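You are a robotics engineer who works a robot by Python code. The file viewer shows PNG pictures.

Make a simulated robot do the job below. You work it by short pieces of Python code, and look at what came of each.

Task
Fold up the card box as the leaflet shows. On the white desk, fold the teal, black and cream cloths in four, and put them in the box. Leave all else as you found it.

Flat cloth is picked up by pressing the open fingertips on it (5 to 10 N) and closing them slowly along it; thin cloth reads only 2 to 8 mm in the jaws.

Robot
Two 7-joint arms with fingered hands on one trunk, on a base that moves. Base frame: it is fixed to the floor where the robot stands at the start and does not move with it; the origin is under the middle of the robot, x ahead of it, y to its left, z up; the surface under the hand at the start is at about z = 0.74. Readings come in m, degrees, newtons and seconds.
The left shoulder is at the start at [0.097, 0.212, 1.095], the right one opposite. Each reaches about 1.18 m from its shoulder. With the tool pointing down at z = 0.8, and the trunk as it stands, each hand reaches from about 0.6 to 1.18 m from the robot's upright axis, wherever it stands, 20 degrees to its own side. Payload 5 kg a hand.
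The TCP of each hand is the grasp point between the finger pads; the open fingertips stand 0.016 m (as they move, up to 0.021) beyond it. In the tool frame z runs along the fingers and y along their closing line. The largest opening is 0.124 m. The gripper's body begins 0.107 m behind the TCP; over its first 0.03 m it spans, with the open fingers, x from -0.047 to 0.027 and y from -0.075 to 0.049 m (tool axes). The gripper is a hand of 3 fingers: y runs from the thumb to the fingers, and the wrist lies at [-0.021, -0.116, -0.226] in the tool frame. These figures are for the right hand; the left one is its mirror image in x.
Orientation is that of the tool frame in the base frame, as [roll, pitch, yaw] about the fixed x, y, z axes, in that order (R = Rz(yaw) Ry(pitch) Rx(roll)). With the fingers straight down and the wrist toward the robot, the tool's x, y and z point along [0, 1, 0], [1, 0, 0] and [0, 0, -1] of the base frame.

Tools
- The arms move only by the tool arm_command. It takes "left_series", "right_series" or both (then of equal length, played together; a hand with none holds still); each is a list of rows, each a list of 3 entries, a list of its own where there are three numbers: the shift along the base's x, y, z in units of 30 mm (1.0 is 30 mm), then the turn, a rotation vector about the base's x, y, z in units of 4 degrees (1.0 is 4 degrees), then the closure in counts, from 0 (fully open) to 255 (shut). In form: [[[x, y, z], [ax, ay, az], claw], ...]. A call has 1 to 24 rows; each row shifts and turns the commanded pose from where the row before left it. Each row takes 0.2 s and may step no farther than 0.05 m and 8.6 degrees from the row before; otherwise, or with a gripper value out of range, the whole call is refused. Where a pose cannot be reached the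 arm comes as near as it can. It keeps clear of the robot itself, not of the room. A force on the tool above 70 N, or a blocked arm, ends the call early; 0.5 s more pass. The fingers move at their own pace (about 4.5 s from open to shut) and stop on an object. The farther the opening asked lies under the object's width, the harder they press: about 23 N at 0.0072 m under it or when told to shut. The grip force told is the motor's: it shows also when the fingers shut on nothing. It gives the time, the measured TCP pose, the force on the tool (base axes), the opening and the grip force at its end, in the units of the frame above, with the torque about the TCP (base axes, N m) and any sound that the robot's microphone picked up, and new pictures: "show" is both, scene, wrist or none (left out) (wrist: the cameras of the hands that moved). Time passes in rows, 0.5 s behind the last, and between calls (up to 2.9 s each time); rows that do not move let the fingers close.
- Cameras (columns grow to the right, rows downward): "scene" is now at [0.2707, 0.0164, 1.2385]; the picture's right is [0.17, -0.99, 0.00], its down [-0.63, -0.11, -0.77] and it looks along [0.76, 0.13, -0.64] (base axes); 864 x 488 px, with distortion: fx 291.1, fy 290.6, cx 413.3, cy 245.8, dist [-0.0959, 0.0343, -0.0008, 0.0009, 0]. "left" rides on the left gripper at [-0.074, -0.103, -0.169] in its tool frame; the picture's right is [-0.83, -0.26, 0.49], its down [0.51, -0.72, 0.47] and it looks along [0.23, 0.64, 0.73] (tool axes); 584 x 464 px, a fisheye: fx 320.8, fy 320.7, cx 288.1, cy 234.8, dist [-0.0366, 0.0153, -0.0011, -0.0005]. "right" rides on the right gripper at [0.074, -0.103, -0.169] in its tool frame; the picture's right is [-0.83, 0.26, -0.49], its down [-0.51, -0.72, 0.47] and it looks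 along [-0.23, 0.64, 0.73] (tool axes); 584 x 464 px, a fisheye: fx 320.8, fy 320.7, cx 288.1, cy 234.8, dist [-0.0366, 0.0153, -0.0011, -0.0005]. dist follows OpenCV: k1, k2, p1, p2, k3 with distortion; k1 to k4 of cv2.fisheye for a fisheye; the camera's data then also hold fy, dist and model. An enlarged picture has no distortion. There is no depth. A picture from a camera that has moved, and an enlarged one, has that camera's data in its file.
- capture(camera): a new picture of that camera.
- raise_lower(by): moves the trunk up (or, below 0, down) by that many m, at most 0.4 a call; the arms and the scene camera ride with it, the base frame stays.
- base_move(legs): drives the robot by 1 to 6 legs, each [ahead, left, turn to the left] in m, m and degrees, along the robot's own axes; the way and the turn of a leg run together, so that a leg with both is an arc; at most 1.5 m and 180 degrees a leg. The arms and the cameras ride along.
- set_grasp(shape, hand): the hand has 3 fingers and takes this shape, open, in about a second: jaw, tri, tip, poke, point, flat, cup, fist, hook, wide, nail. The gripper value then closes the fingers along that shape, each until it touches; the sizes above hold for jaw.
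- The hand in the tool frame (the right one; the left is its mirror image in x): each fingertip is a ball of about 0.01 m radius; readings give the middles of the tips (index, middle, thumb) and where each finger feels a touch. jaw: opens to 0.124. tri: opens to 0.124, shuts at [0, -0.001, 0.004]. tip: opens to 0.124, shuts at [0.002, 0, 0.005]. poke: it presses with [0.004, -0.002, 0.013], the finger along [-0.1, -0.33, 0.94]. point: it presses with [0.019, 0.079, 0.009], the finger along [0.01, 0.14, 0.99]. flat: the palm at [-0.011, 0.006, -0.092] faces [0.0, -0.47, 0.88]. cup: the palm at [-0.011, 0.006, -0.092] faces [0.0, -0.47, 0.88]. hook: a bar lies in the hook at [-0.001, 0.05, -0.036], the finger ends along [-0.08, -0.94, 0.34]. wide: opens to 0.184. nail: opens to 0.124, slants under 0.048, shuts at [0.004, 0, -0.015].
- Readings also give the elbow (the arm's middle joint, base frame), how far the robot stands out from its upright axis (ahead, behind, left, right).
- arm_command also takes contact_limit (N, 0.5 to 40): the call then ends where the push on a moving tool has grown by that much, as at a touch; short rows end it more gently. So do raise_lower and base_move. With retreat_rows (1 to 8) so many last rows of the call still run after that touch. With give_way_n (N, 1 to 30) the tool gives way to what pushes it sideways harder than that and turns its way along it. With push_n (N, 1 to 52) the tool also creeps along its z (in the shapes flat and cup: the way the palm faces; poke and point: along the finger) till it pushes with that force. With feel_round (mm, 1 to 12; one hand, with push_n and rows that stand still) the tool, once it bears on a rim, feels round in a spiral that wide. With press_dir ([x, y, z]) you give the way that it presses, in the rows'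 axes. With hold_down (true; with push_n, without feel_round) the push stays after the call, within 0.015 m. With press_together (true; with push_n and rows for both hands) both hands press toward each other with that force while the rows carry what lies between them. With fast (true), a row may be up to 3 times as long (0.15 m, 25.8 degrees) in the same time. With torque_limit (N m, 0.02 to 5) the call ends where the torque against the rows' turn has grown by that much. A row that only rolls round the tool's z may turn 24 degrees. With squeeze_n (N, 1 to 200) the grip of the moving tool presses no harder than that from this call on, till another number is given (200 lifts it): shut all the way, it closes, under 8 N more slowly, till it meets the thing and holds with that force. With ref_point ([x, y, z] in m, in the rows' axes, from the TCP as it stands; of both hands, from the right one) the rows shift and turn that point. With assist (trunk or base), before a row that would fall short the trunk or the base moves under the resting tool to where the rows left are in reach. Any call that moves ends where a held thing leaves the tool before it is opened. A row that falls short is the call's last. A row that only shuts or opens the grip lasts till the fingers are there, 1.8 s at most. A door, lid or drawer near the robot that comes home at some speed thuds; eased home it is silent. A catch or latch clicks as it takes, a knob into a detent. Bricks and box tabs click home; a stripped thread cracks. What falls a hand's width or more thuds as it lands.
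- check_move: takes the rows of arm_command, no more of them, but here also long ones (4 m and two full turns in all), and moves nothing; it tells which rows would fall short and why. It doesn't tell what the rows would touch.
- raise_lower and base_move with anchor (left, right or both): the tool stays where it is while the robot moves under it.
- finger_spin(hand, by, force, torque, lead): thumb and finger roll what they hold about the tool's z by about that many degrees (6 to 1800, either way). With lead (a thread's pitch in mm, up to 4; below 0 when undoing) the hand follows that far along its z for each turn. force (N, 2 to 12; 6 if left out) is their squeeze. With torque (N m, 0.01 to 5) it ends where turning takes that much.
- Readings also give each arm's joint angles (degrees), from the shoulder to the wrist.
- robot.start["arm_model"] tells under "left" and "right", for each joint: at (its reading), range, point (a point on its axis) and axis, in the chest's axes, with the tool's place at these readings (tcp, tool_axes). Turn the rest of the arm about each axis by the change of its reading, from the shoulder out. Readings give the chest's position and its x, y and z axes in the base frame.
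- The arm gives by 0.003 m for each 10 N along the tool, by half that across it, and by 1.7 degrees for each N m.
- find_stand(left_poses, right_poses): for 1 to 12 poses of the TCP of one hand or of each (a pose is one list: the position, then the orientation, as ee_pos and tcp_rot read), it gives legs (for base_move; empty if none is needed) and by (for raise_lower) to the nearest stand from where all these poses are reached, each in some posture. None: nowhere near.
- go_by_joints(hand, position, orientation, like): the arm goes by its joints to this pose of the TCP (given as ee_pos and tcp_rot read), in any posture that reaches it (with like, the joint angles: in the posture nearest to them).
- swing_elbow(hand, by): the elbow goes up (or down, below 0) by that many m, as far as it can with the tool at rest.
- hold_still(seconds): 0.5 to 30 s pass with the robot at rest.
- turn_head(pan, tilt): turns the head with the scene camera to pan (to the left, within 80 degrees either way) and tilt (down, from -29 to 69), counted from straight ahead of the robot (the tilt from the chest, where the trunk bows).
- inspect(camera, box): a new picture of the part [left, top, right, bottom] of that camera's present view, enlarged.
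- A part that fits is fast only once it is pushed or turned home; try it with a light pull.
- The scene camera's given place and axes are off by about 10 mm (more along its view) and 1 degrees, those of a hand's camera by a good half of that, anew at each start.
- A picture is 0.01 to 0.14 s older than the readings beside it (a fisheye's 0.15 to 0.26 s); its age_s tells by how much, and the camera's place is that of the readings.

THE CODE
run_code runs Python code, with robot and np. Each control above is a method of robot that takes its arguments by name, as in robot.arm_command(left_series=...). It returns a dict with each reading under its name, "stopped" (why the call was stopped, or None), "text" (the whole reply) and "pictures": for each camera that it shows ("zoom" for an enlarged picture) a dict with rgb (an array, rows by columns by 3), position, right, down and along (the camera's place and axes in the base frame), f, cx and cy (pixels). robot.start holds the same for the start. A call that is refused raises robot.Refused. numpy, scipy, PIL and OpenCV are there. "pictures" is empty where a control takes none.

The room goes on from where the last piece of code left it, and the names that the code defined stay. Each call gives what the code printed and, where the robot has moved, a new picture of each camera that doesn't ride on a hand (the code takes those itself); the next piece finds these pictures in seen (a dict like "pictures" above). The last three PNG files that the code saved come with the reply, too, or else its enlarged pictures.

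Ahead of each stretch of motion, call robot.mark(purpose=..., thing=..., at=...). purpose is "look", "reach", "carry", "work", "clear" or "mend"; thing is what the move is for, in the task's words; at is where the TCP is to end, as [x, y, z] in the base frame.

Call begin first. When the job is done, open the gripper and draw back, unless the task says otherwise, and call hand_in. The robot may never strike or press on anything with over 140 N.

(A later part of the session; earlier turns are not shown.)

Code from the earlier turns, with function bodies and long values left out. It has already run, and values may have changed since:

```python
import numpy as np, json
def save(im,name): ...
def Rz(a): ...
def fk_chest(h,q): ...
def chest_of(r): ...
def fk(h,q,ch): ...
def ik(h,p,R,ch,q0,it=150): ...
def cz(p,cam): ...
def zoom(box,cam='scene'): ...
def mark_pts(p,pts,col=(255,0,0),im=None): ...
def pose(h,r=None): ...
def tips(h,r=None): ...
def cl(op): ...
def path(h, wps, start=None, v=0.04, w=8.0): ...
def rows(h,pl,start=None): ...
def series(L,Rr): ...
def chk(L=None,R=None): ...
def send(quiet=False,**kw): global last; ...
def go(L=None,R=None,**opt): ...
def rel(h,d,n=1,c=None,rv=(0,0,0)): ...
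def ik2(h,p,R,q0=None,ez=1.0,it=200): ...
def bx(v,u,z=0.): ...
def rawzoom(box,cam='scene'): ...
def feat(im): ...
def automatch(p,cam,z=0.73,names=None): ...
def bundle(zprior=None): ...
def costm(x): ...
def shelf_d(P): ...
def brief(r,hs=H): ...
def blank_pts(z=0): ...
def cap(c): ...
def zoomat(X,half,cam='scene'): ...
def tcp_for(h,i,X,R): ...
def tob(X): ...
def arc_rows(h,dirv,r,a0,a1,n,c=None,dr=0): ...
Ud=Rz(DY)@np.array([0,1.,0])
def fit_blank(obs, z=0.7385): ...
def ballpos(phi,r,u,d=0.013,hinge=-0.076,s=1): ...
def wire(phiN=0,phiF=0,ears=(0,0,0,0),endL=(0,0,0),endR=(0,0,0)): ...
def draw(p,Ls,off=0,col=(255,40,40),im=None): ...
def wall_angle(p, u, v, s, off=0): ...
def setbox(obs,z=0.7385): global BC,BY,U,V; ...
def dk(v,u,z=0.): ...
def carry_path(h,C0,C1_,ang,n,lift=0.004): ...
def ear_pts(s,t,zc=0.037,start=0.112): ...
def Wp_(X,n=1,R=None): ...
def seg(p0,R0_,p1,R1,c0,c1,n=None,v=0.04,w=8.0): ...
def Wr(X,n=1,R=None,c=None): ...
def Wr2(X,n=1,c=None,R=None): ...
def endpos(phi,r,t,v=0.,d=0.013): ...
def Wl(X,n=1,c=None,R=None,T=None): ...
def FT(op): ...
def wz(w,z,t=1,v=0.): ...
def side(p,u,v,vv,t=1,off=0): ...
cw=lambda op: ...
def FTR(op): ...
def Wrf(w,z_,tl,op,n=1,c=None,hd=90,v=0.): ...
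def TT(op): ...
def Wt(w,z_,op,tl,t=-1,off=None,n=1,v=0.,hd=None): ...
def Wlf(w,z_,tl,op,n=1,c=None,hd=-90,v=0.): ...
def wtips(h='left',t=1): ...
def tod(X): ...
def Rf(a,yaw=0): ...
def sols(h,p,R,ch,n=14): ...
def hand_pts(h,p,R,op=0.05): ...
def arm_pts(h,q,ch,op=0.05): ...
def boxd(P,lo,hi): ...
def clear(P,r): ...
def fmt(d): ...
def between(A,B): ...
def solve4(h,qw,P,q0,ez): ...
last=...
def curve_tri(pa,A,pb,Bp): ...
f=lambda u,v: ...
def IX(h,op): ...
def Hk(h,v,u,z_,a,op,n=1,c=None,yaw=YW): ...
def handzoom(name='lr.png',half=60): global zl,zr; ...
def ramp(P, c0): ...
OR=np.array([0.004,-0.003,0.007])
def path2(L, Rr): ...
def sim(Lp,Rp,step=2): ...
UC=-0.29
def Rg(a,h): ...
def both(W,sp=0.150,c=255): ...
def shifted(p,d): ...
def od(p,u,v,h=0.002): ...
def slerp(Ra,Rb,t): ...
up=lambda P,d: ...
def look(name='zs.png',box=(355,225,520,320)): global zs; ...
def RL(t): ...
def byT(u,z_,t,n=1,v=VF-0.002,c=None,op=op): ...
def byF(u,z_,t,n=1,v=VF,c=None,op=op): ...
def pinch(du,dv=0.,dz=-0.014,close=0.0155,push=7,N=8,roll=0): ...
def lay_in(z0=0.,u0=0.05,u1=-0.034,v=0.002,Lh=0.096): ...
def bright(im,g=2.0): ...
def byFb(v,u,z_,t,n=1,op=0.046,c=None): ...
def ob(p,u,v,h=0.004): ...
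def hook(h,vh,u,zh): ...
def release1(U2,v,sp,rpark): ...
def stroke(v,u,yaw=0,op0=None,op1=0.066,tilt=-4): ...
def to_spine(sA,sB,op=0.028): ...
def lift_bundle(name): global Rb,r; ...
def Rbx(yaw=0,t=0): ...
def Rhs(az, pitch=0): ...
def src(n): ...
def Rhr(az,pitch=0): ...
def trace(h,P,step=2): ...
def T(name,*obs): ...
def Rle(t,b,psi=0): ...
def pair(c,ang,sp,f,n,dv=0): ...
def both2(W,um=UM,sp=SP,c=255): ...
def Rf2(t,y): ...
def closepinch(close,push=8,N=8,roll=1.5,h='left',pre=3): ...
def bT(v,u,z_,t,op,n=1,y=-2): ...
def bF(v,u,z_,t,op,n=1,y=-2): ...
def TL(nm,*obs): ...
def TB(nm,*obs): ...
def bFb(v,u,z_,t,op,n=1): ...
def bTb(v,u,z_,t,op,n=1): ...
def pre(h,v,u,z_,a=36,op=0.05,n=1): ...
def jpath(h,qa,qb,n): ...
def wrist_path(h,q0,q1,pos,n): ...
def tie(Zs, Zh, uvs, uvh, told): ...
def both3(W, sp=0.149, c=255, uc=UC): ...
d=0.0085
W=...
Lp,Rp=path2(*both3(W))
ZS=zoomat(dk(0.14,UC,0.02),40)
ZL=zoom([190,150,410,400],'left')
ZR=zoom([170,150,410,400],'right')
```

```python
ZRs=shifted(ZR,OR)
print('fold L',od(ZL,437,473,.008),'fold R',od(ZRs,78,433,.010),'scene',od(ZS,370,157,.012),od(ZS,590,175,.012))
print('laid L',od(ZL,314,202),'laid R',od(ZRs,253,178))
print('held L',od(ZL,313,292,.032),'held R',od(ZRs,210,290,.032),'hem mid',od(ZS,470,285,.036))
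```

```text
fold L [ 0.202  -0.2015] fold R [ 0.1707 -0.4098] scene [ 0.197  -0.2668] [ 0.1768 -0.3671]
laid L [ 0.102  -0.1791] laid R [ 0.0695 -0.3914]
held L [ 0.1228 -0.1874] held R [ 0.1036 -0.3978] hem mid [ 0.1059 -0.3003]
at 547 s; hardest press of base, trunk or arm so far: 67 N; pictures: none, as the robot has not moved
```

```python
c1=cl(0.016)
def leg(v,z_,n,c,sp,u,d=0.0095):
    L,R_=both3([(v-d,v+d,z_,-48,n,u)],sp=sp,c=c);return L[0],R_[0]
legs=[leg(.102,.028,2,255,.149,-.2912),leg(.101,.033,3,c1,.151,-.291),leg(.076,.032,3,c1,.165,-.288),leg(.050,.039,2,cl(.03),.165,-.285),leg(.043,.076,2,cl(.036),.168,-.284)]
Lp,Rp=path2([l[0] for l in legs],[l[1] for l in legs])
La=path('left',[(dk(0.10,-0.19,0.13),slerp(Lp[-1][1],RL(0),0.6),cl(0.034),8)],start=Lp[-1][:2])
Ra=path('right',[(dk(.13,-.47,.14),Rg(-48,'right'),cl(0.036),4),(dk(.24,-.56,.19),Rg(-44,'right'),cl(0.036),4)],start=Rp[-1][:2])
Lp+=La;Rp+=Ra;sim(Lp,Rp,1)
robot.mark(purpose='clear',thing='cream cloth',at=list(Lp[-1][0]))
r=go(Lp,Rp)
ZS=zoomat(dk(0.13,UC,0.02),42);Lc=cap('left')
save(np.clip((ZS['rgb'].astype(float)-30)*1.4,0,255).astype(np.uint8),'z1.png');save(bright(Lc['rgb'],1.3),'z2.png')
```

```text
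{'l_desk': 0.003, 'r_desk': 0.01, 'r_orange': 0.095} between 0.078 margin 18 {'left': [90.0, 43.0, -74.0, 112.0, 84.0, -73.0, -60.0], 'right': [114.0, 55.0, -96.0, 98.0, 88.0, -70.0, -144.0]}
t 552.0 stopped: None
left [0.4238, 0.1348, 0.8673] [-165.8, -12.3, -31.4] F [0.2, 0.1, -0.1] op 0.0334 g 0.0 elb [0.21, 0.5849, 1.0808] q [88.8, 42.8, -72.1, 112.1, 83.4, -73.4, -60.0]
right [0.5996, -0.2192, 0.9272] [-134.2, 8.0, -83.4] F [-0.3, -0.2, -0.1] op 0.0357 g 0.2 elb [0.1839, -0.5009, 1.292] q [127.8, 53.1, -115.0, 97.7, 96.2, -61.5, -144.1]
at 552 s; hardest press of base, trunk or arm so far: 67 N; pictures: scene, z1.png, z2.png
```

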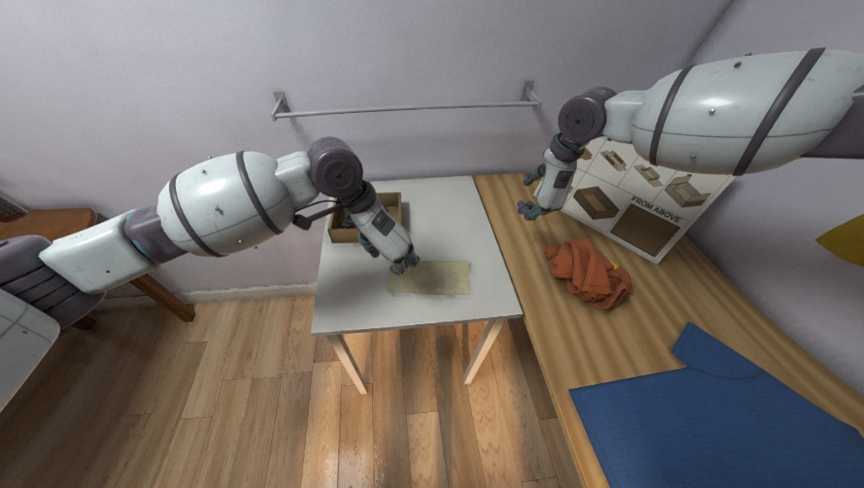

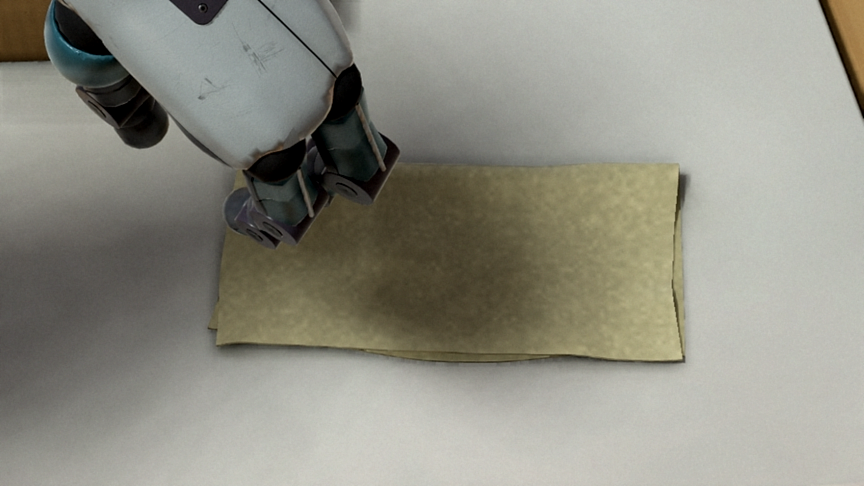

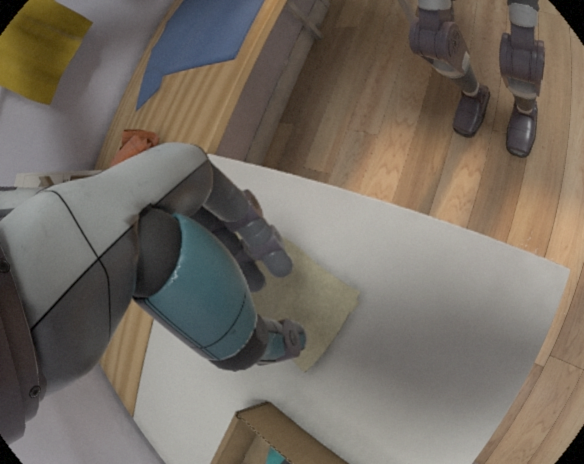

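```python
for nm,q,h in (('far L',(236,170),.008),('far R',(679,164),.010),('near L top',(216,344),.004),('near L low',(208,328),.002),('near R top',(683,359),.005),('mid R top',(674,262),.006),('mid R low',(683,262),.002),('mid L',(222,260),.005)): print(nm,od(ZS,*q,h))
print(od(Lc,308,371,.008),od(Lc,359,294,.004))
```

```text
far L [ 0.1893 -0.2016]
far R [ 0.171  -0.4162]
near L top [ 0.095 -0.188]
near L low [ 0.105  -0.1846]
near R top [ 0.0668 -0.3957]
mid R top [ 0.1177 -0.4026]
mid R low [ 0.1199 -0.408 ]
mid L [ 0.1395 -0.1926]
[ 0.1925 -0.199 ] [ 0.0923 -0.1836]
at 552 s; hardest press of base, trunk or arm so far: 67 N; pictures: none, as the robot has not moved
```

```python
Rk=Rf2(0,-9)
Lp=path('left',[(dk(0.115,-0.33,0.09),slerp(pose('left')[1],Rk,0.75),None,5),(dk(0.118,-0.3975,0.034),Rk,None,3)])
sim(Lp,None)
robot.mark(purpose='reach',thing='cream cloth',at=list(Lp[-1][0]))
r=go(Lp,None)
ZS=zoomat(dk(0.12,-0.385,0.01),22);ZL=zoom([200,180,420,420],'left')
print([tod(t).round(4) for t in tips('left')])
save(mark_pts(ZS,tips('left'),im=bright(ZS['rgb'],1.3)),'z1.png');save(bright(ZL['rgb'],1.3),'z2.png')
```

```text
{'l_desk': 0.019} between 0.105 margin 35 {'left': [82.0, 21.0, -73.0, 89.0, 79.0, -61.0, -35.0], 'right': [128.0, 53.0, -115.0, 98.0, 96.0, -62.0, -144.0]}
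t 554.2 stopped: None
left [0.4615, -0.0698, 0.7708] [-179.8, -0.3, -3.3] F [-0.2, -0.1, 0.4] op 0.0334 g 0.0 elb [0.2589, 0.423, 0.9961] q [82.1, 20.7, -72.9, 89.1, 78.1, -61.2, -35.4]
[array([ 0.1036, -0.4211,  0.0293]), array([ 0.1283, -0.426 ,  0.0303]), array([ 0.1223, -0.3695,  0.0296])]
at 554 s; hardest press of base, trunk or arm so far: 67 N; pictures: scene, z1.png, z2.png
```

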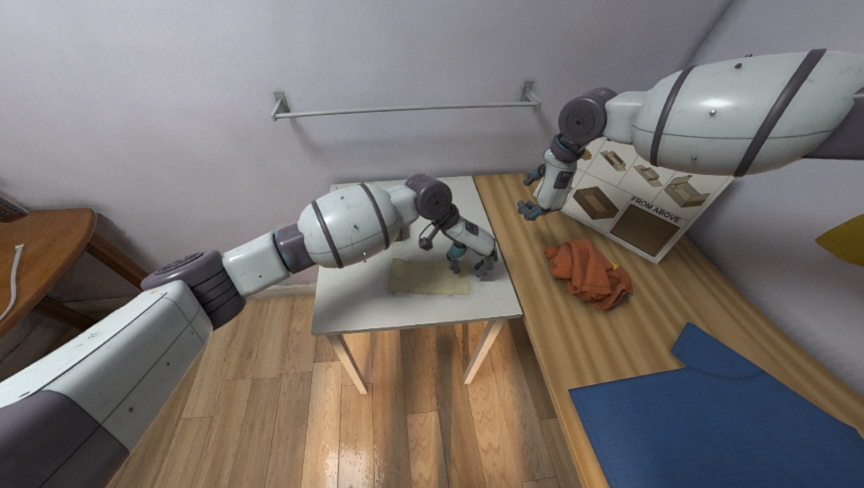

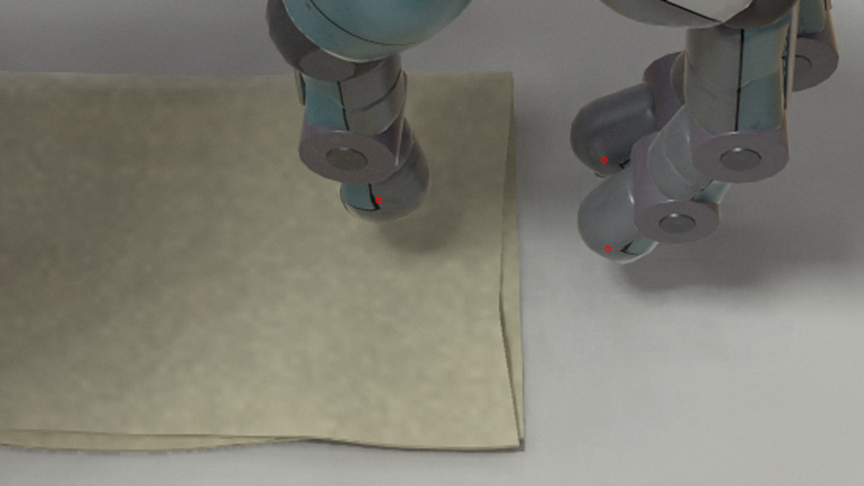

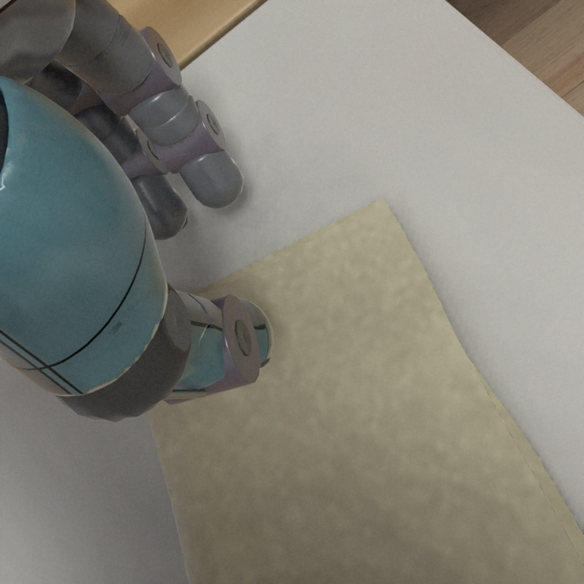

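```python
robot.mark(purpose='work',thing='cream cloth',at=list(dk(0.12,-0.38,0.015)))
r=pinch(0.0,dv=-0.002,dz=-0.017,close=0.018,push=8,roll=0)
print(tod(pose('left')[0]),r['left_fingertips'])
ZS=zoomat(dk(0.12,-0.37,0.01),22);ZL=zoom([200,180,420,420],'left')
save(bright(ZS['rgb'],1.3),'z1.png');save(bright(ZL['rgb'],1.3),'z2.png')
```

```text
t 558.3 stopped: None
left [0.4597, -0.0529, 0.752] [179.9, -0.3, -3.2] F [-0.4, 0.7, 8.6] op 0.0 g 15.3 elb [0.2479, 0.4349, 0.9872] q [80.4, 22.2, -72.5, 89.0, 78.3, -60.3, -37.6]
   left_mean force : [-0.39, 0.19, 8.58]
   right_mean force : [-0.48, -0.2, 0.14]
[ 0.1173 -0.38    0.0155] [[-0.0095, 0.0052, 0.0054], [0.0151, 0.0045, 0.0039], [0.0014, -0.011, 0.004]]
at 558 s; hardest press of base, trunk or arm so far: 67 N; pictures: scene, z1.png, z2.png
```

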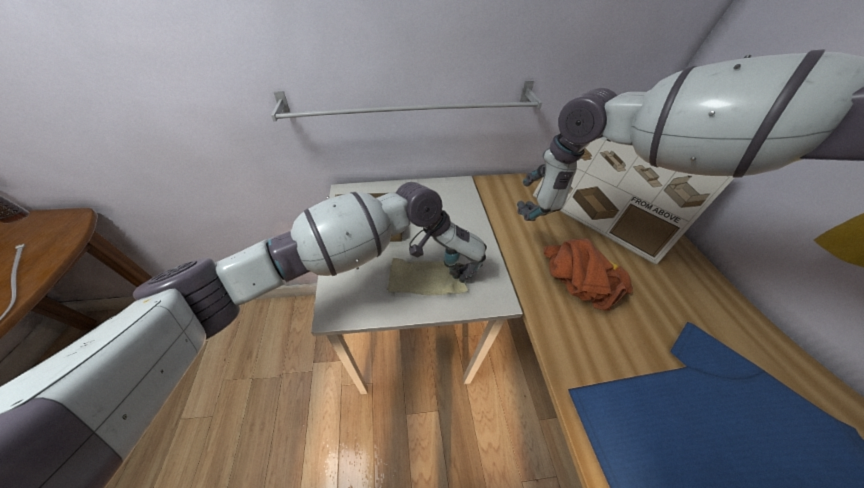

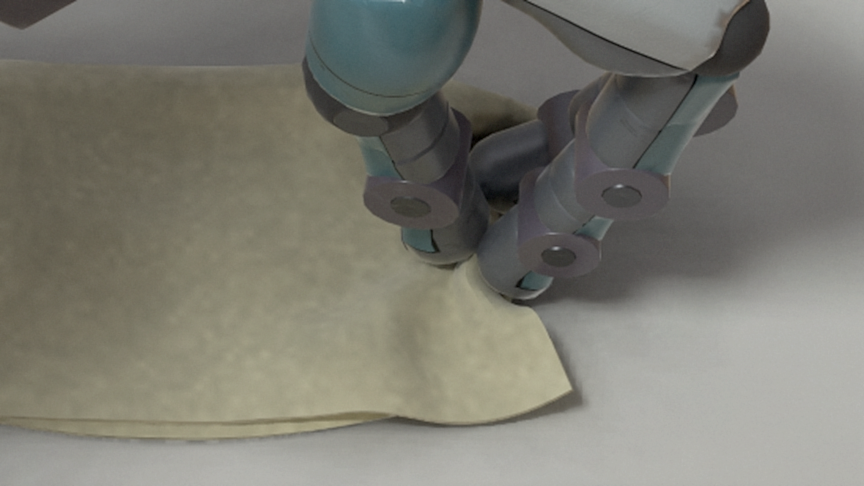

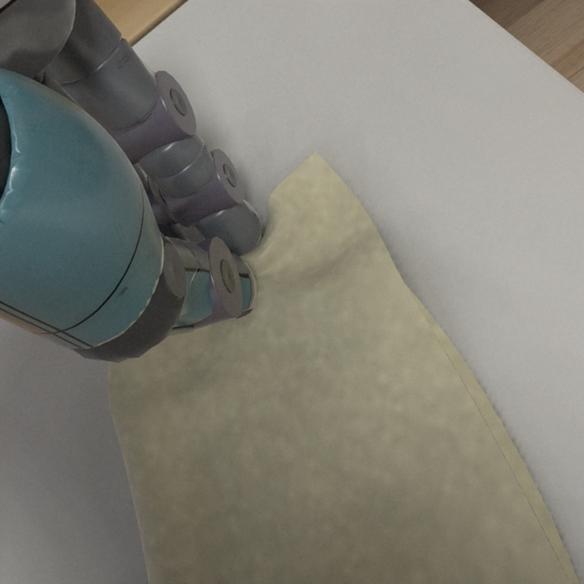

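```python
Lp=path('left',[(dk(0.118,-0.377,0.038),Rf2(1,-9),255,3)])
r=go(Lp,None)
ZS=zoomat(dk(0.12,-0.37,0.02),24);ZL=zoom([200,180,420,420],'left')
save(bright(ZS['rgb'],1.3),'z1.png');save(bright(ZL['rgb'],1.3),'z2.png');print(r['left_fingertips'])
```

```text
t 559.6 stopped: None
left [0.4606, -0.0497, 0.7699] [179.4, 0.2, -3.2] F [0.1, 0.3, 0.1] op 0.0 g 15.4 elb [0.2499, 0.4401, 0.9929] q [81.1, 22.8, -71.5, 90.2, 79.4, -61.5, -37.0]
[[-0.0101, 0.0017, 0.0056], [0.0158, 0.0041, 0.0054], [0.0011, -0.0088, 0.0033]]
at 560 s; hardest press of base, trunk or arm so far: 67 N; pictures: scene, z1.png, z2.png
```

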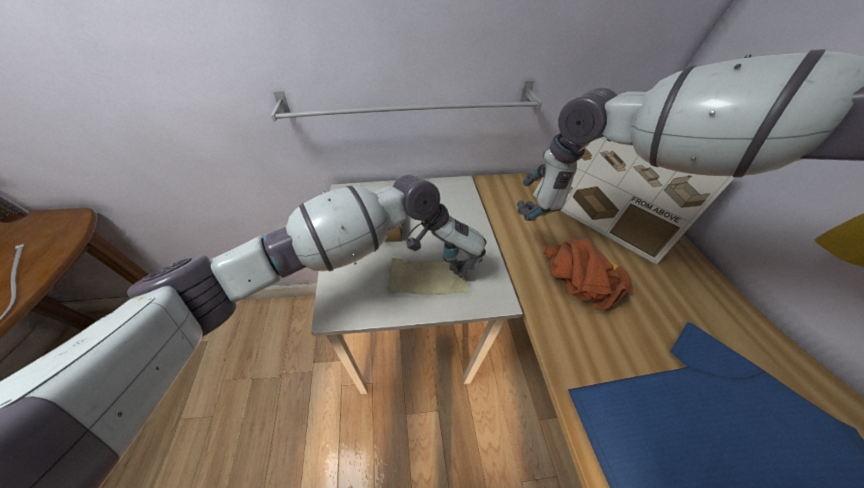

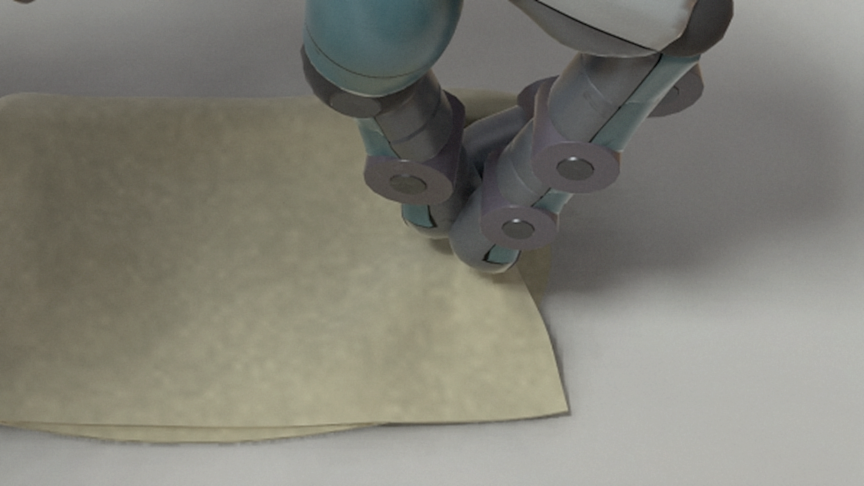

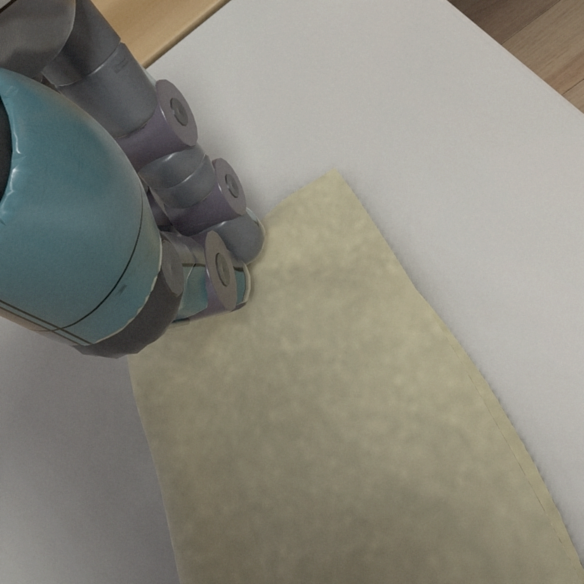

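```python
print(od(ZS,568,411,.004),od(ZS,548,300),od(ZS,520,262,.005))
Rk=Rf2(2,-9)
robot.mark(purpose='mend',thing='cream cloth',at=list(dk(0.117,-0.392,0.03)))
Lp=ramp(path('left',[(dk(0.117,-0.386,0.038),Rk,cl(0.04),4),(dk(0.116,-0.392,0.033),Rk,cl(0.04),3)]),255)
r=go(Lp,None)
ZS=zoomat(dk(0.13,-0.31,0.02),42);ZS2=zoomat(dk(0.12,-0.385,0.01),22)
print([tod(t).round(4) for t in tips('left')],r['left_fingertips'])
save(np.clip((ZS['rgb'].astype(float)-30)*1.4,0,255).astype(np.uint8),'z1.png');save(mark_pts(ZS2,tips('left'),im=bright(ZS2['rgb'],1.3)),'z2.png')
```

```text
[ 0.0754 -0.3977] [ 0.1106 -0.4005] [ 0.1213 -0.3948]
t 561.4 stopped: None
left [0.4603, -0.0649, 0.7698] [177.9, -0.2, -3.2] F [0.1, 0.6, 0.1] op 0.0401 g 0.0 elb [0.2502, 0.4309, 0.9881] q [80.5, 21.8, -71.1, 89.7, 79.1, -60.3, -37.3]
[array([ 0.1043, -0.4192,  0.0294]), array([ 0.1281, -0.4233,  0.0295]), array([ 0.1213, -0.3627,  0.0287])] [[-0.0079, 0.0287, 0.0049], [0.0163, 0.029, 0.0049], [0.0, -0.0298, 0.0035]]
at 561 s; hardest press of base, trunk or arm so far: 67 N; pictures: scene, z1.png, z2.png
```

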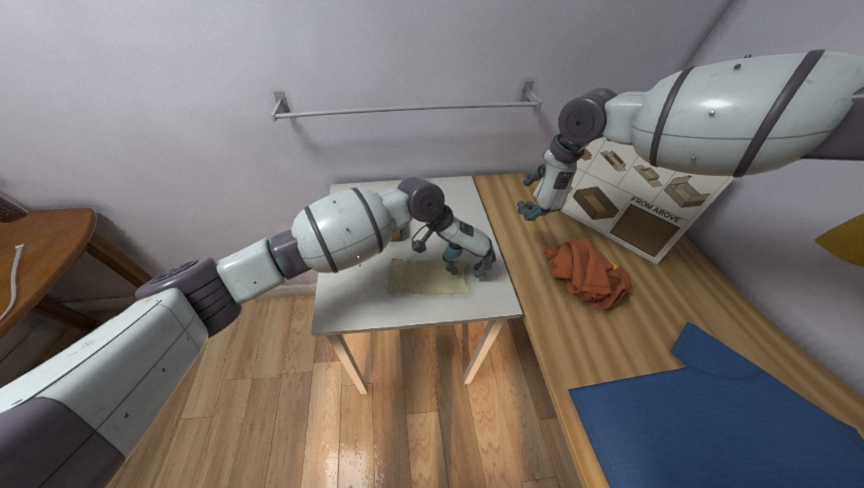

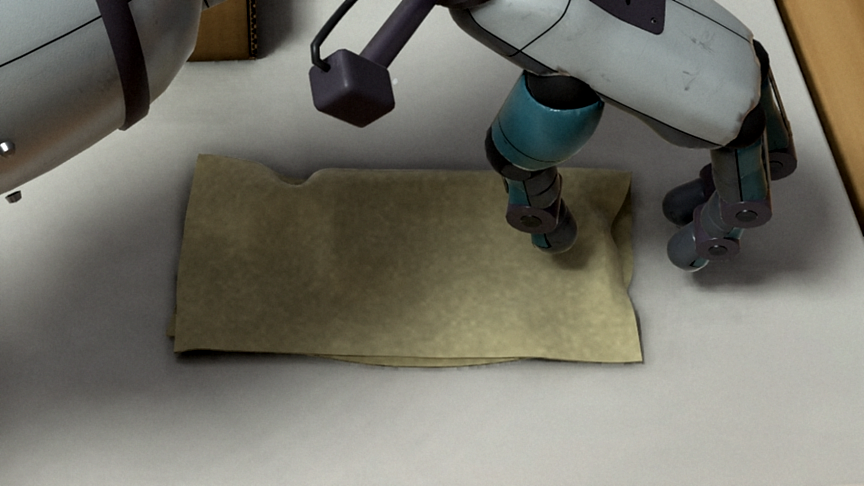

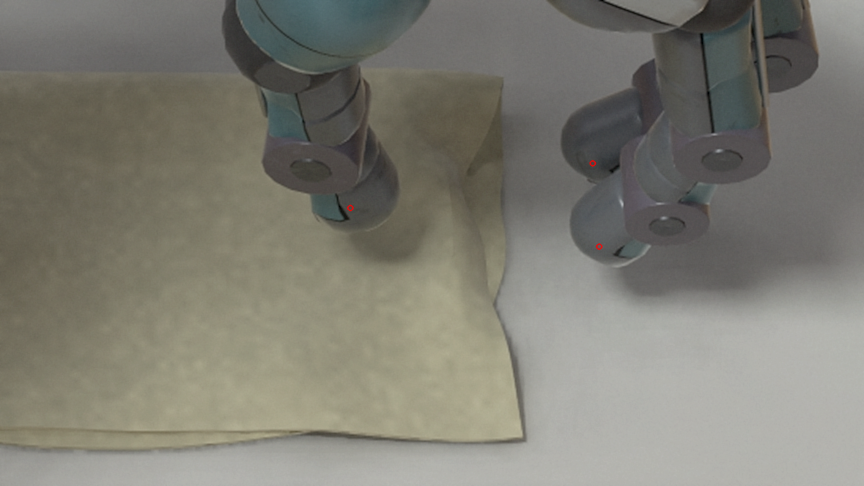

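```python
M0=np.array(last['left_moment']);F0=np.array(last['left_force'])
send(left_series=rel('left',Ud*0.001+[0,0,-0.0155],2),quiet=True)
r=send(left_series=rel('left',[0,0,0],6),push_n=8,hold_down=True)
p,R=pose('left');dM=np.array(r['left_moment'])-M0;dF=np.array(r['left_force'])-F0
print('dF',dF,'dM',dM,'tool',R.T@dF,R.T@dM,'y of load',(R.T@dM)[0]/(R.T@dF)[2],r['left_fingertips'],[tod(t).round(4) for t in tips('left')])
```

```text
t 563.6 stopped: None
left [0.4595, -0.0647, 0.7526] [178.3, -0.4, -3.2] F [-0.5, 0.3, 8.3] op 0.0403 g 0.0 elb [0.246, 0.4281, 0.981] q [79.6, 21.4, -71.5, 88.5, 78.3, -59.6, -38.2]
   left_mean force : [-0.23, 0.83, 6.84]
   left_still pressing with : 8
   right_mean force : [-0.51, -0.3, 0.18]
dF [-0.6 -0.3  8.2] dM [0.32 0.   0.01] tool [-0.5251  0.5763 -8.1904] [ 0.3196 -0.0176 -0.0083] y of load -0.039016903361864655 [[-0.0079, 0.0287, 0.0049], [0.0163, 0.029, 0.0049], [0.0001, -0.0314, 0.0043]] [array([ 0.1035, -0.4189,  0.012 ]), array([ 0.1274, -0.423 ,  0.0122]), array([ 0.1209, -0.3608,  0.0109])]
at 564 s; hardest press of base, trunk or arm so far: 67 N; pictures: scene
```

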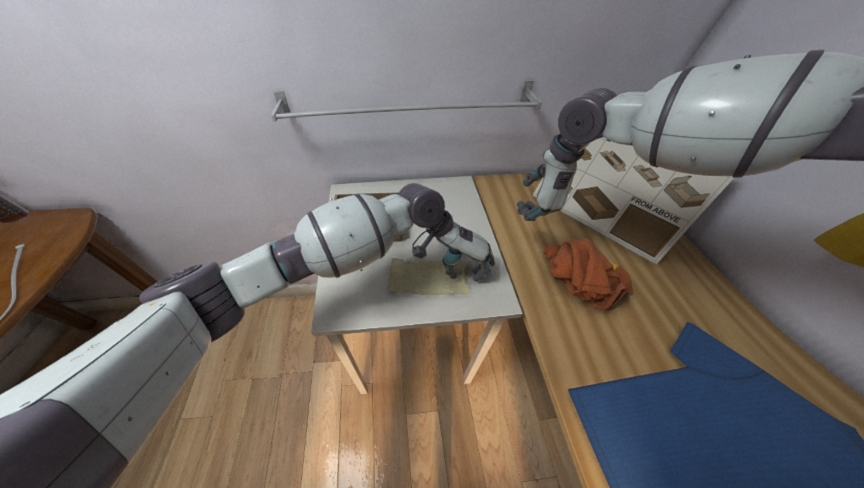

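```python
def load(r):
    p,R=pose('left',r);dM=R.T@(np.array(r['left_moment'])-M0);dF=R.T@(np.array(r['left_force'])-F0)
    print('F',dF.round(1),'y of load',round((dM[0]+0.014*dF[1])/dF[2],4),'op',r['left_opening'],r['left_fingertips'],[tod(t).round(4).tolist() for t in tips('left',r)])
def closestage(op0,op1,droll,N,push=9,hold=True,end=2,k=0.5,sq=15):
    p,R=pose('left');d=-R[:,1]*[1,1,0];d/=np.linalg.norm(d);rw=[]
    for i in range(1,N+1):
        o=op0+(op1-op0)*i/N;rw+=rel('left',d*(op0-op1)*k/N,1,cl(o),-R[:,0]*droll/N)
    rw+=rel('left',[0,0,0],end,cl(op1))
    kw=dict(hold_down=True) if hold else {}
    return send(left_series=rw,push_n=push,squeeze_n=sq,quiet=True,**kw)
r=closestage(0.040,0.020,-1.0,4);load(r)
ZS2=zoomat(dk(0.12,-0.385,0.01),18);save(bright(ZS2['rgb'],1.3),'z1.png')
ZL=zoom([200,180,420,420],'left');save(bright(ZL['rgb'],1.3),'z2.png')
```

```text
F [-0.2  0.2 -5.1] y of load -0.016 op 0.0181 [[-0.0083, 0.0107, 0.003], [0.0158, 0.0154, 0.0034], [-0.0004, -0.0106, 0.0012]] [[0.1079, -0.3919, 0.0101], [0.131, -0.4003, 0.0099], [0.1191, -0.372, 0.0115]]
at 565 s; hardest press of base, trunk or arm so far: 67 N; pictures: scene, z1.png, z2.png
```

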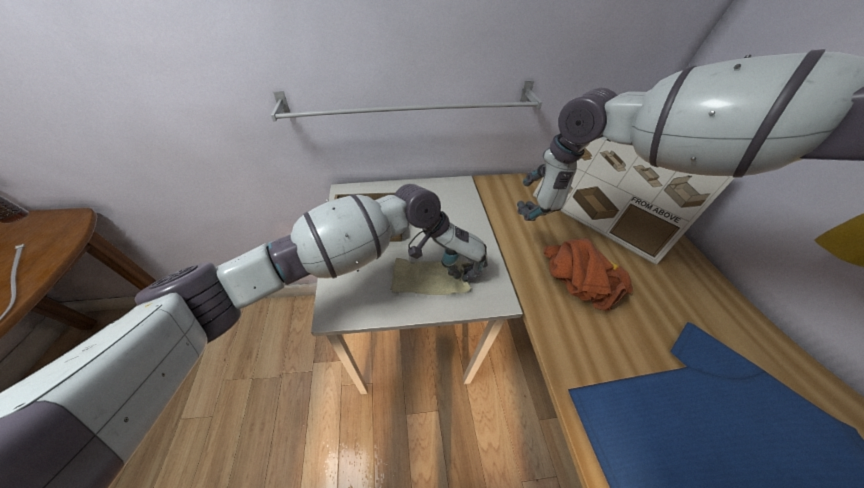

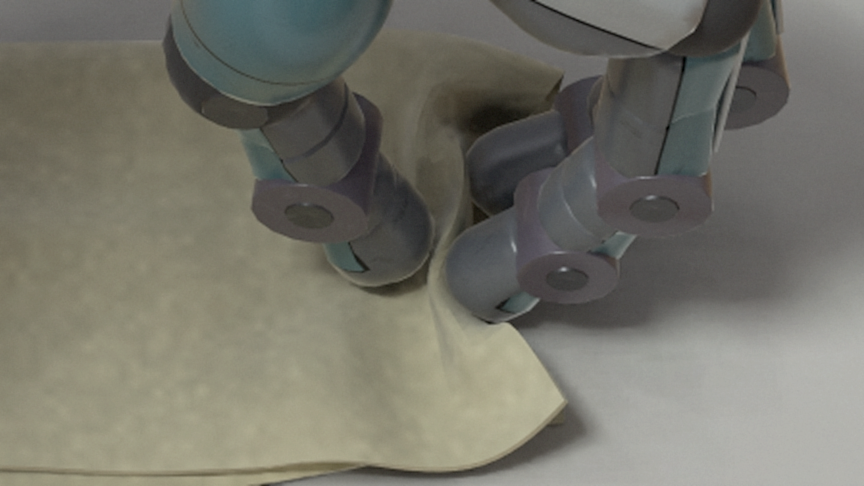

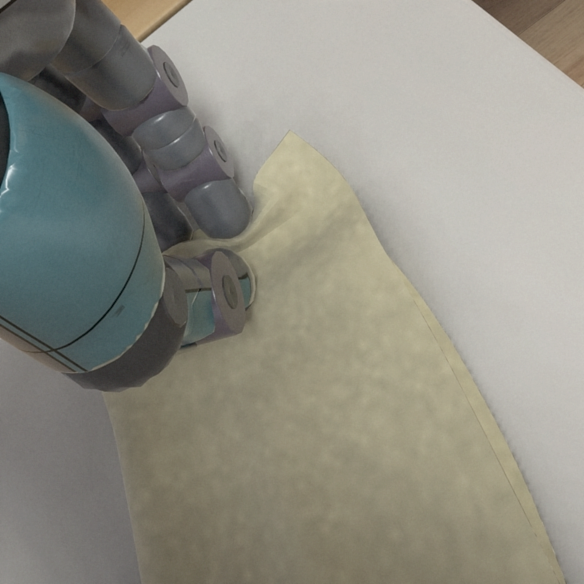

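```python
r=send(left_series=rel('left',Ud*0.001,2,255)+rel('left',[0,0,0],3,255),push_n=7,squeeze_n=15);load(r)
d0=tod(pose('left')[0]);print(d0)
Lp=path('left',[(dk(d0[0],d0[1]+0.003,0.038),Rf2(1,-9),255,3)])
r=go(Lp,None)
ZS=zoomat(dk(0.12,-0.37,0.02),24);ZL=zoom([200,180,420,420],'left')
save(bright(ZS['rgb'],1.3),'z1.png');save(bright(ZL['rgb'],1.3),'z2.png');print(r['left_fingertips'])
```

```text
t 567.1 stopped: None
left [0.4602, -0.0545, 0.7507] [178.5, -0.2, -3.1] F [0.7, -0.4, 7.4] op 0.0044 g 14.9 elb [0.2431, 0.435, 0.981] q [79.3, 22.3, -71.2, 88.9, 78.7, -59.8, -38.7]
   left_mean force : [0.34, 0.0, 7.74]
   right_mean force : [-0.5, -0.34, 0.19]
F [ 0.7  1.2 -7.3] y of load -0.0057 op 0.0044 [[-0.0091, 0.0102, 0.0042], [0.0157, 0.0077, 0.0026], [0.0006, -0.0098, 0.002]] [[0.107, -0.3904, 0.0102], [0.1319, -0.3917, 0.0119], [0.1197, -0.3721, 0.0119]]
[ 0.1176 -0.3816  0.0142]
t 568.3 stopped: None
left [0.4597, -0.0498, 0.7707] [179.1, 0.3, -3.1] F [0.3, 0.5, -0.1] op 0.0021 g 14.7 elb [0.248, 0.44, 0.9889] q [80.4, 22.8, -70.7, 90.4, 79.1, -61.8, -37.1]
[[-0.009, 0.0081, 0.0055], [0.0144, 0.0068, 0.0026], [0.0006, -0.0098, 0.002]]
at 568 s; hardest press of base, trunk or arm so far: 67 N; pictures: scene, z1.png, z2.png
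```

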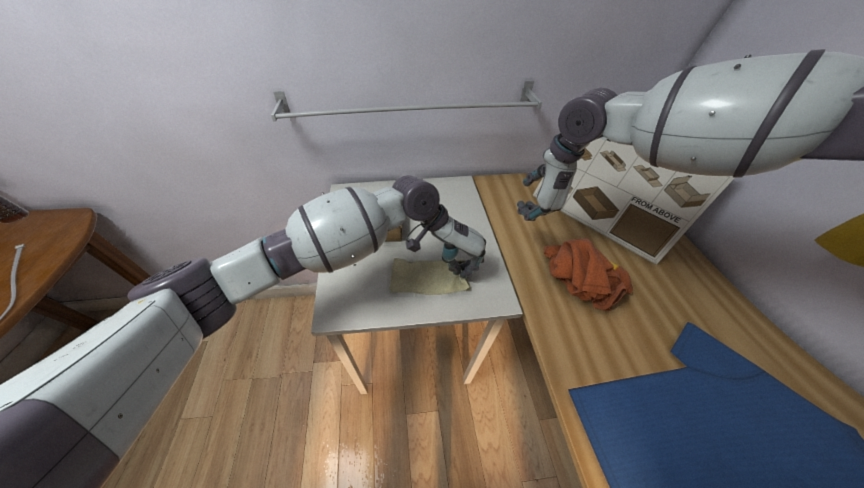

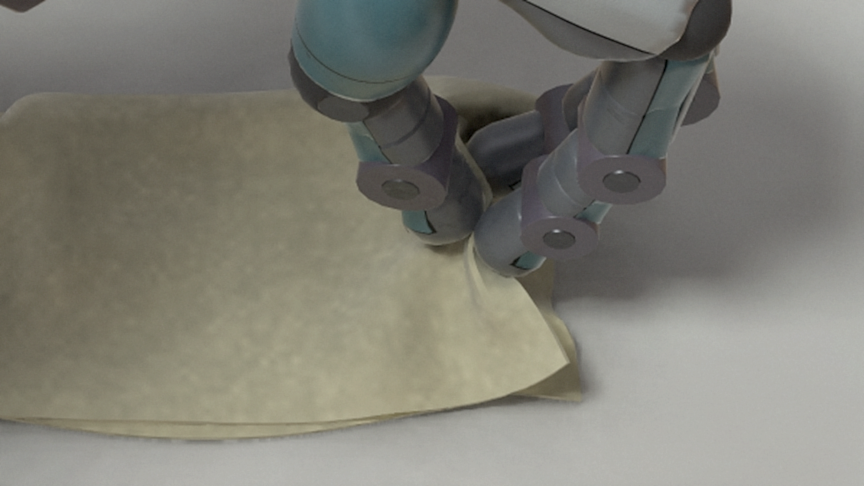

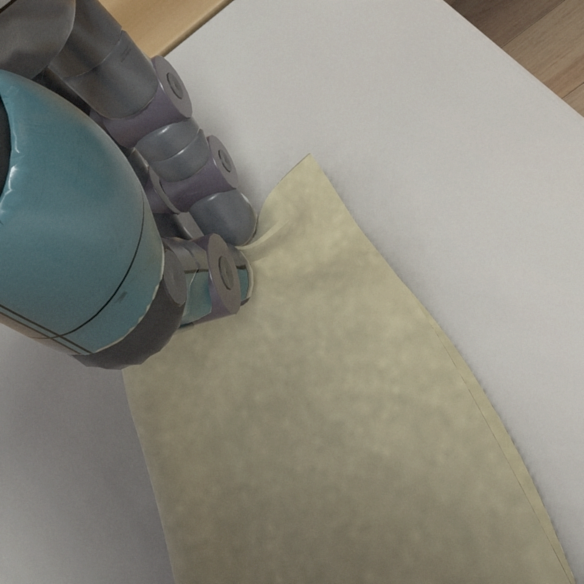

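```python
Rk=Rf2(1.3,-9)
Lp=path('left',[(dk(0.1165,-0.384,0.027),Rk,255,2)])
Lp+=ramp(path('left',[(dk(0.1165,-0.385,0.030),Rk,cl(0.048),3),(dk(0.117,-0.386,0.036),Rk,cl(0.048),5)],start=Lp[-1][:2]),255)
r=go(Lp,None)
ZS=zoomat(dk(0.13,-0.31,0.02),42);ZS2=zoomat(dk(0.12,-0.385,0.01),22)
print([tod(t).round(4) for t in tips('left')],r['left_fingertips'])
save(np.clip((ZS['rgb'].astype(float)-30)*1.4,0,255).astype(np.uint8),'z1.png');save(mark_pts(ZS2,tips('left'),im=bright(ZS2['rgb'],1.3)),'z2.png')
```

```text
t 570.6 stopped: None
left [0.4599, -0.0591, 0.7728] [179.1, -0.2, -3.1] F [0.0, 0.4, 0.3] op 0.0462 g 0.0 elb [0.2499, 0.433, 0.989] q [80.6, 22.0, -70.7, 90.3, 78.2, -61.7, -36.4]
[array([ 0.1039, -0.4176,  0.032 ]), array([ 0.1262, -0.4228,  0.0317]), array([ 0.1219, -0.3515,  0.0311])] [[-0.0079, 0.033, 0.0048], [0.015, 0.0346, 0.0052], [-0.0004, -0.0351, 0.0046]]
at 571 s; hardest press of base, trunk or arm so far: 67 N; pictures: scene, z1.png, z2.png
```

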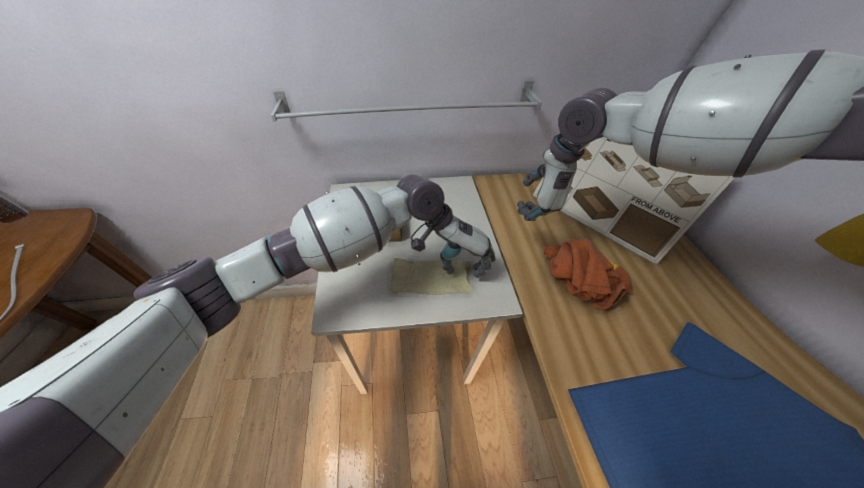

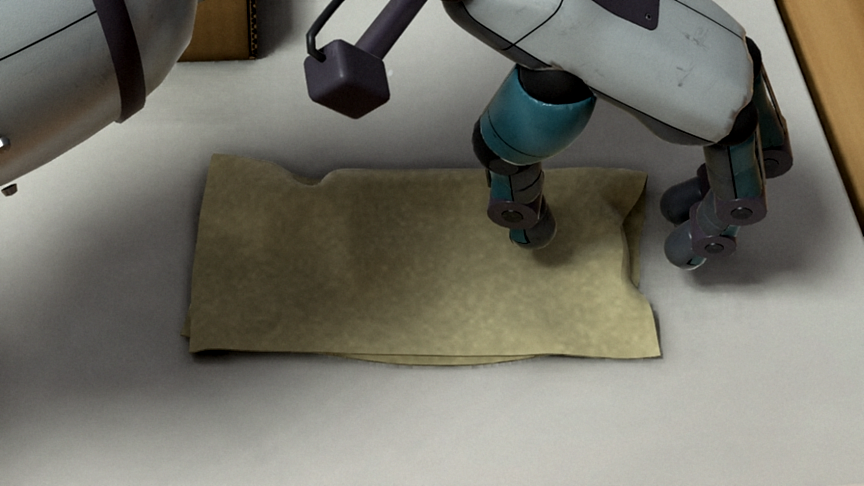

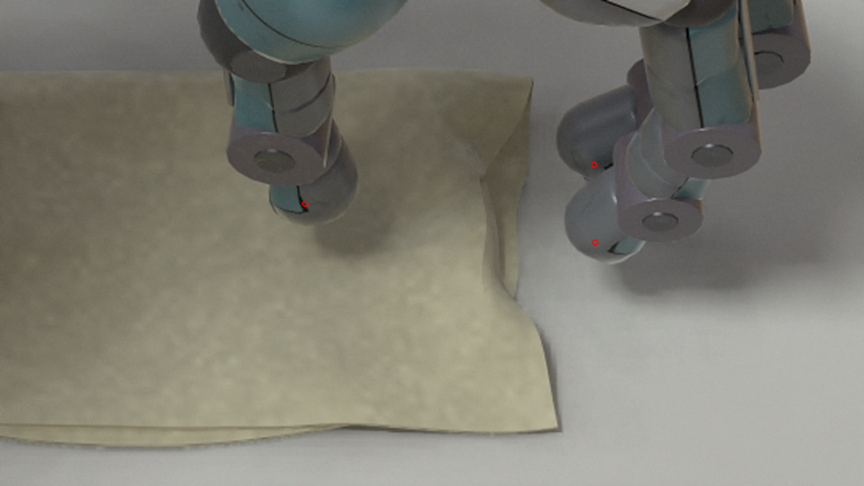

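```python
print(od(ZS2,518,295),od(ZS2,522,190),od(ZS2,557,429))
robot.mark(purpose='work',thing='cream cloth',at=list(dk(0.12,-0.366,0.015)))
r=pinch(-0.001,dz=-0.0185,close=0.022,push=8,N=8,roll=0);load(r)
d0=tod(pose('left')[0]);print(d0)
Lp=path('left',[(dk(d0[0],d0[1]+0.002,0.038),Rf2(1.5,-9),255,3)])
r=go(Lp,None)
ZS=zoomat(dk(0.13,-0.31,0.02),42);ZS2=zoomat(dk(0.12,-0.36,0.02),24);ZL=zoom([200,180,420,420],'left')
save(bright(ZS['rgb'],1.3),'z1.png');save(bright(ZS2['rgb'],1.3),'z2.png');save(bright(ZL['rgb'],1.3),'z3.png');print(r['left_fingertips'])
```

```text
[ 0.1099 -0.405 ] [ 0.1406 -0.4129] [ 0.0719 -0.406 ]
t 574.7 stopped: None
left [0.4603, -0.0392, 0.7524] [179.2, -0.2, -3.1] F [-0.2, 0.9, 8.7] op 0.0 g 14.5 elb [0.2391, 0.445, 0.9799] q [78.9, 23.5, -70.4, 89.9, 78.5, -61.0, -39.0]
   left_mean force : [0.4, 0.22, 8.55]
   right_mean force : [-0.49, -0.39, 0.12]
F [-0.3 -0.2 -8.6] y of load -0.0206 op 0.0 [[-0.0088, 0.0053, 0.0053], [0.0149, 0.0049, 0.0052], [0.0007, -0.013, 0.0041]] [[0.1098, -0.3703, 0.0106], [0.1332, -0.3736, 0.0108], [0.122, -0.3537, 0.0116]]
[ 0.1193 -0.3664  0.0159]
t 575.8 stopped: None
left [0.4605, -0.0363, 0.7707] [178.4, -0.2, -3.1] F [0.6, 0.4, 0.1] op 0.0 g 14.9 elb [0.24, 0.4521, 0.985] q [79.4, 24.3, -69.3, 91.4, 79.3, -61.8, -38.5]
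[[-0.0089, 0.0054, 0.0065], [0.0162, 0.0032, 0.0035], [-0.0001, -0.0115, 0.0039]]
at 576 s; hardest press of base, trunk or arm so far: 67 N; pictures: scene, z1.png, z2.png, z3.png
```

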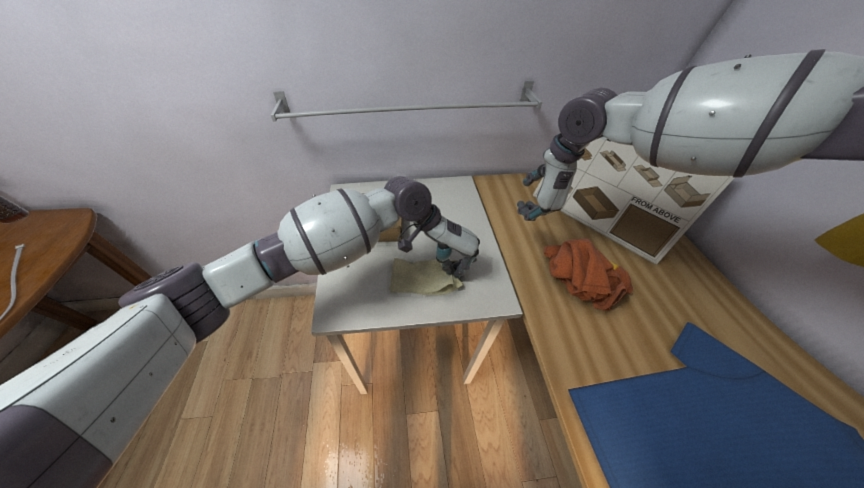

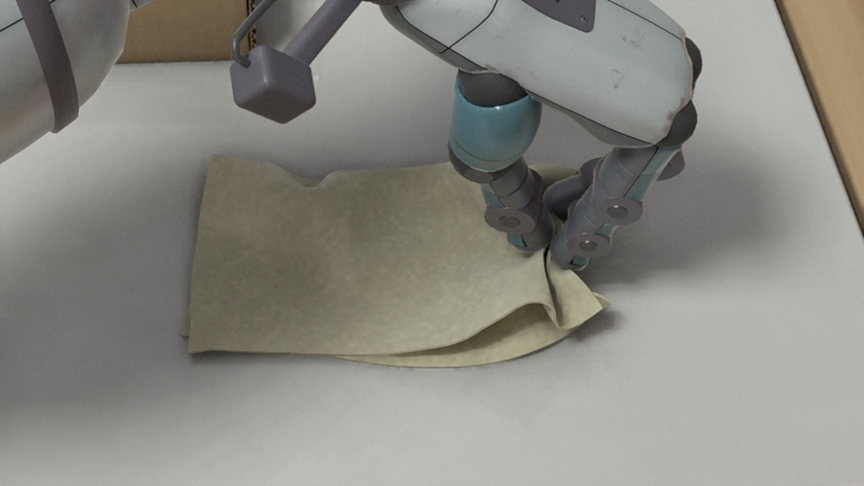

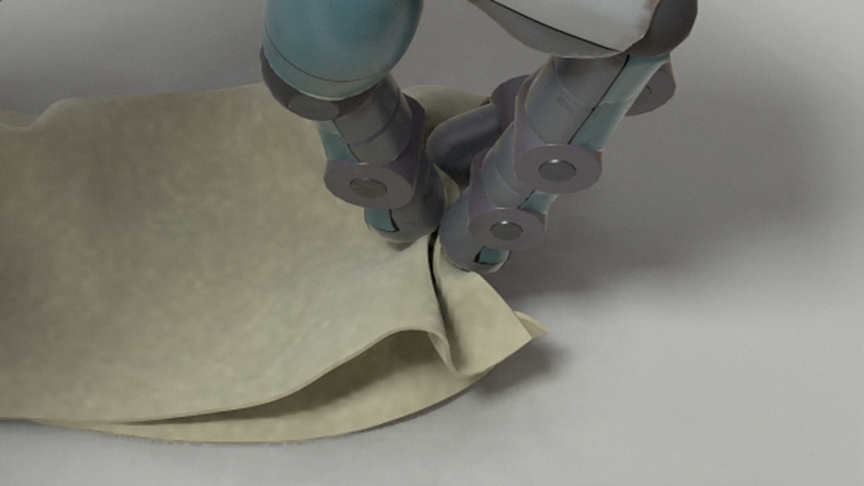

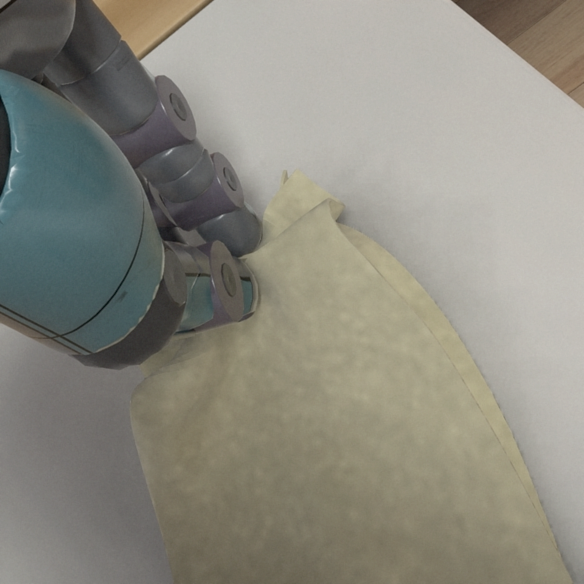

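```python
robot.mark(purpose='work',thing='cream cloth',at=list(dk(0.137,-0.243,0.03)))
Lp=path('left',[(dk(0.122,-0.346,0.060),Rf2(7,-9),255,3)])
r=go(Lp,None)
ZS=zoomat(dk(0.13,-0.31,0.02),42);ZS2=zoomat(dk(0.12,-0.35,0.03),26);ZL=zoom([200,180,420,420],'left')
save(bright(ZS['rgb'],1.3),'z1.png');save(bright(ZS2['rgb'],1.3),'z2.png');save(bright(ZL['rgb'],1.3),'z3.png');print(r['left_fingertips'])
```

```text
t 577.0 stopped: None
left [0.4613, -0.0187, 0.7965] [172.7, 0.3, -3.0] F [0.0, 0.5, 0.2] op 0.0 g 14.7 elb [0.225, 0.4769, 0.983] q [77.7, 27.5, -65.5, 93.6, 84.7, -60.6, -42.2]
[[-0.0089, 0.0054, 0.0065], [0.0162, 0.0032, 0.0035], [-0.0001, -0.0115, 0.0039]]
at 577 s; hardest press of base, trunk or arm so far: 67 N; pictures: scene, z1.png, z2.png, z3.png
```

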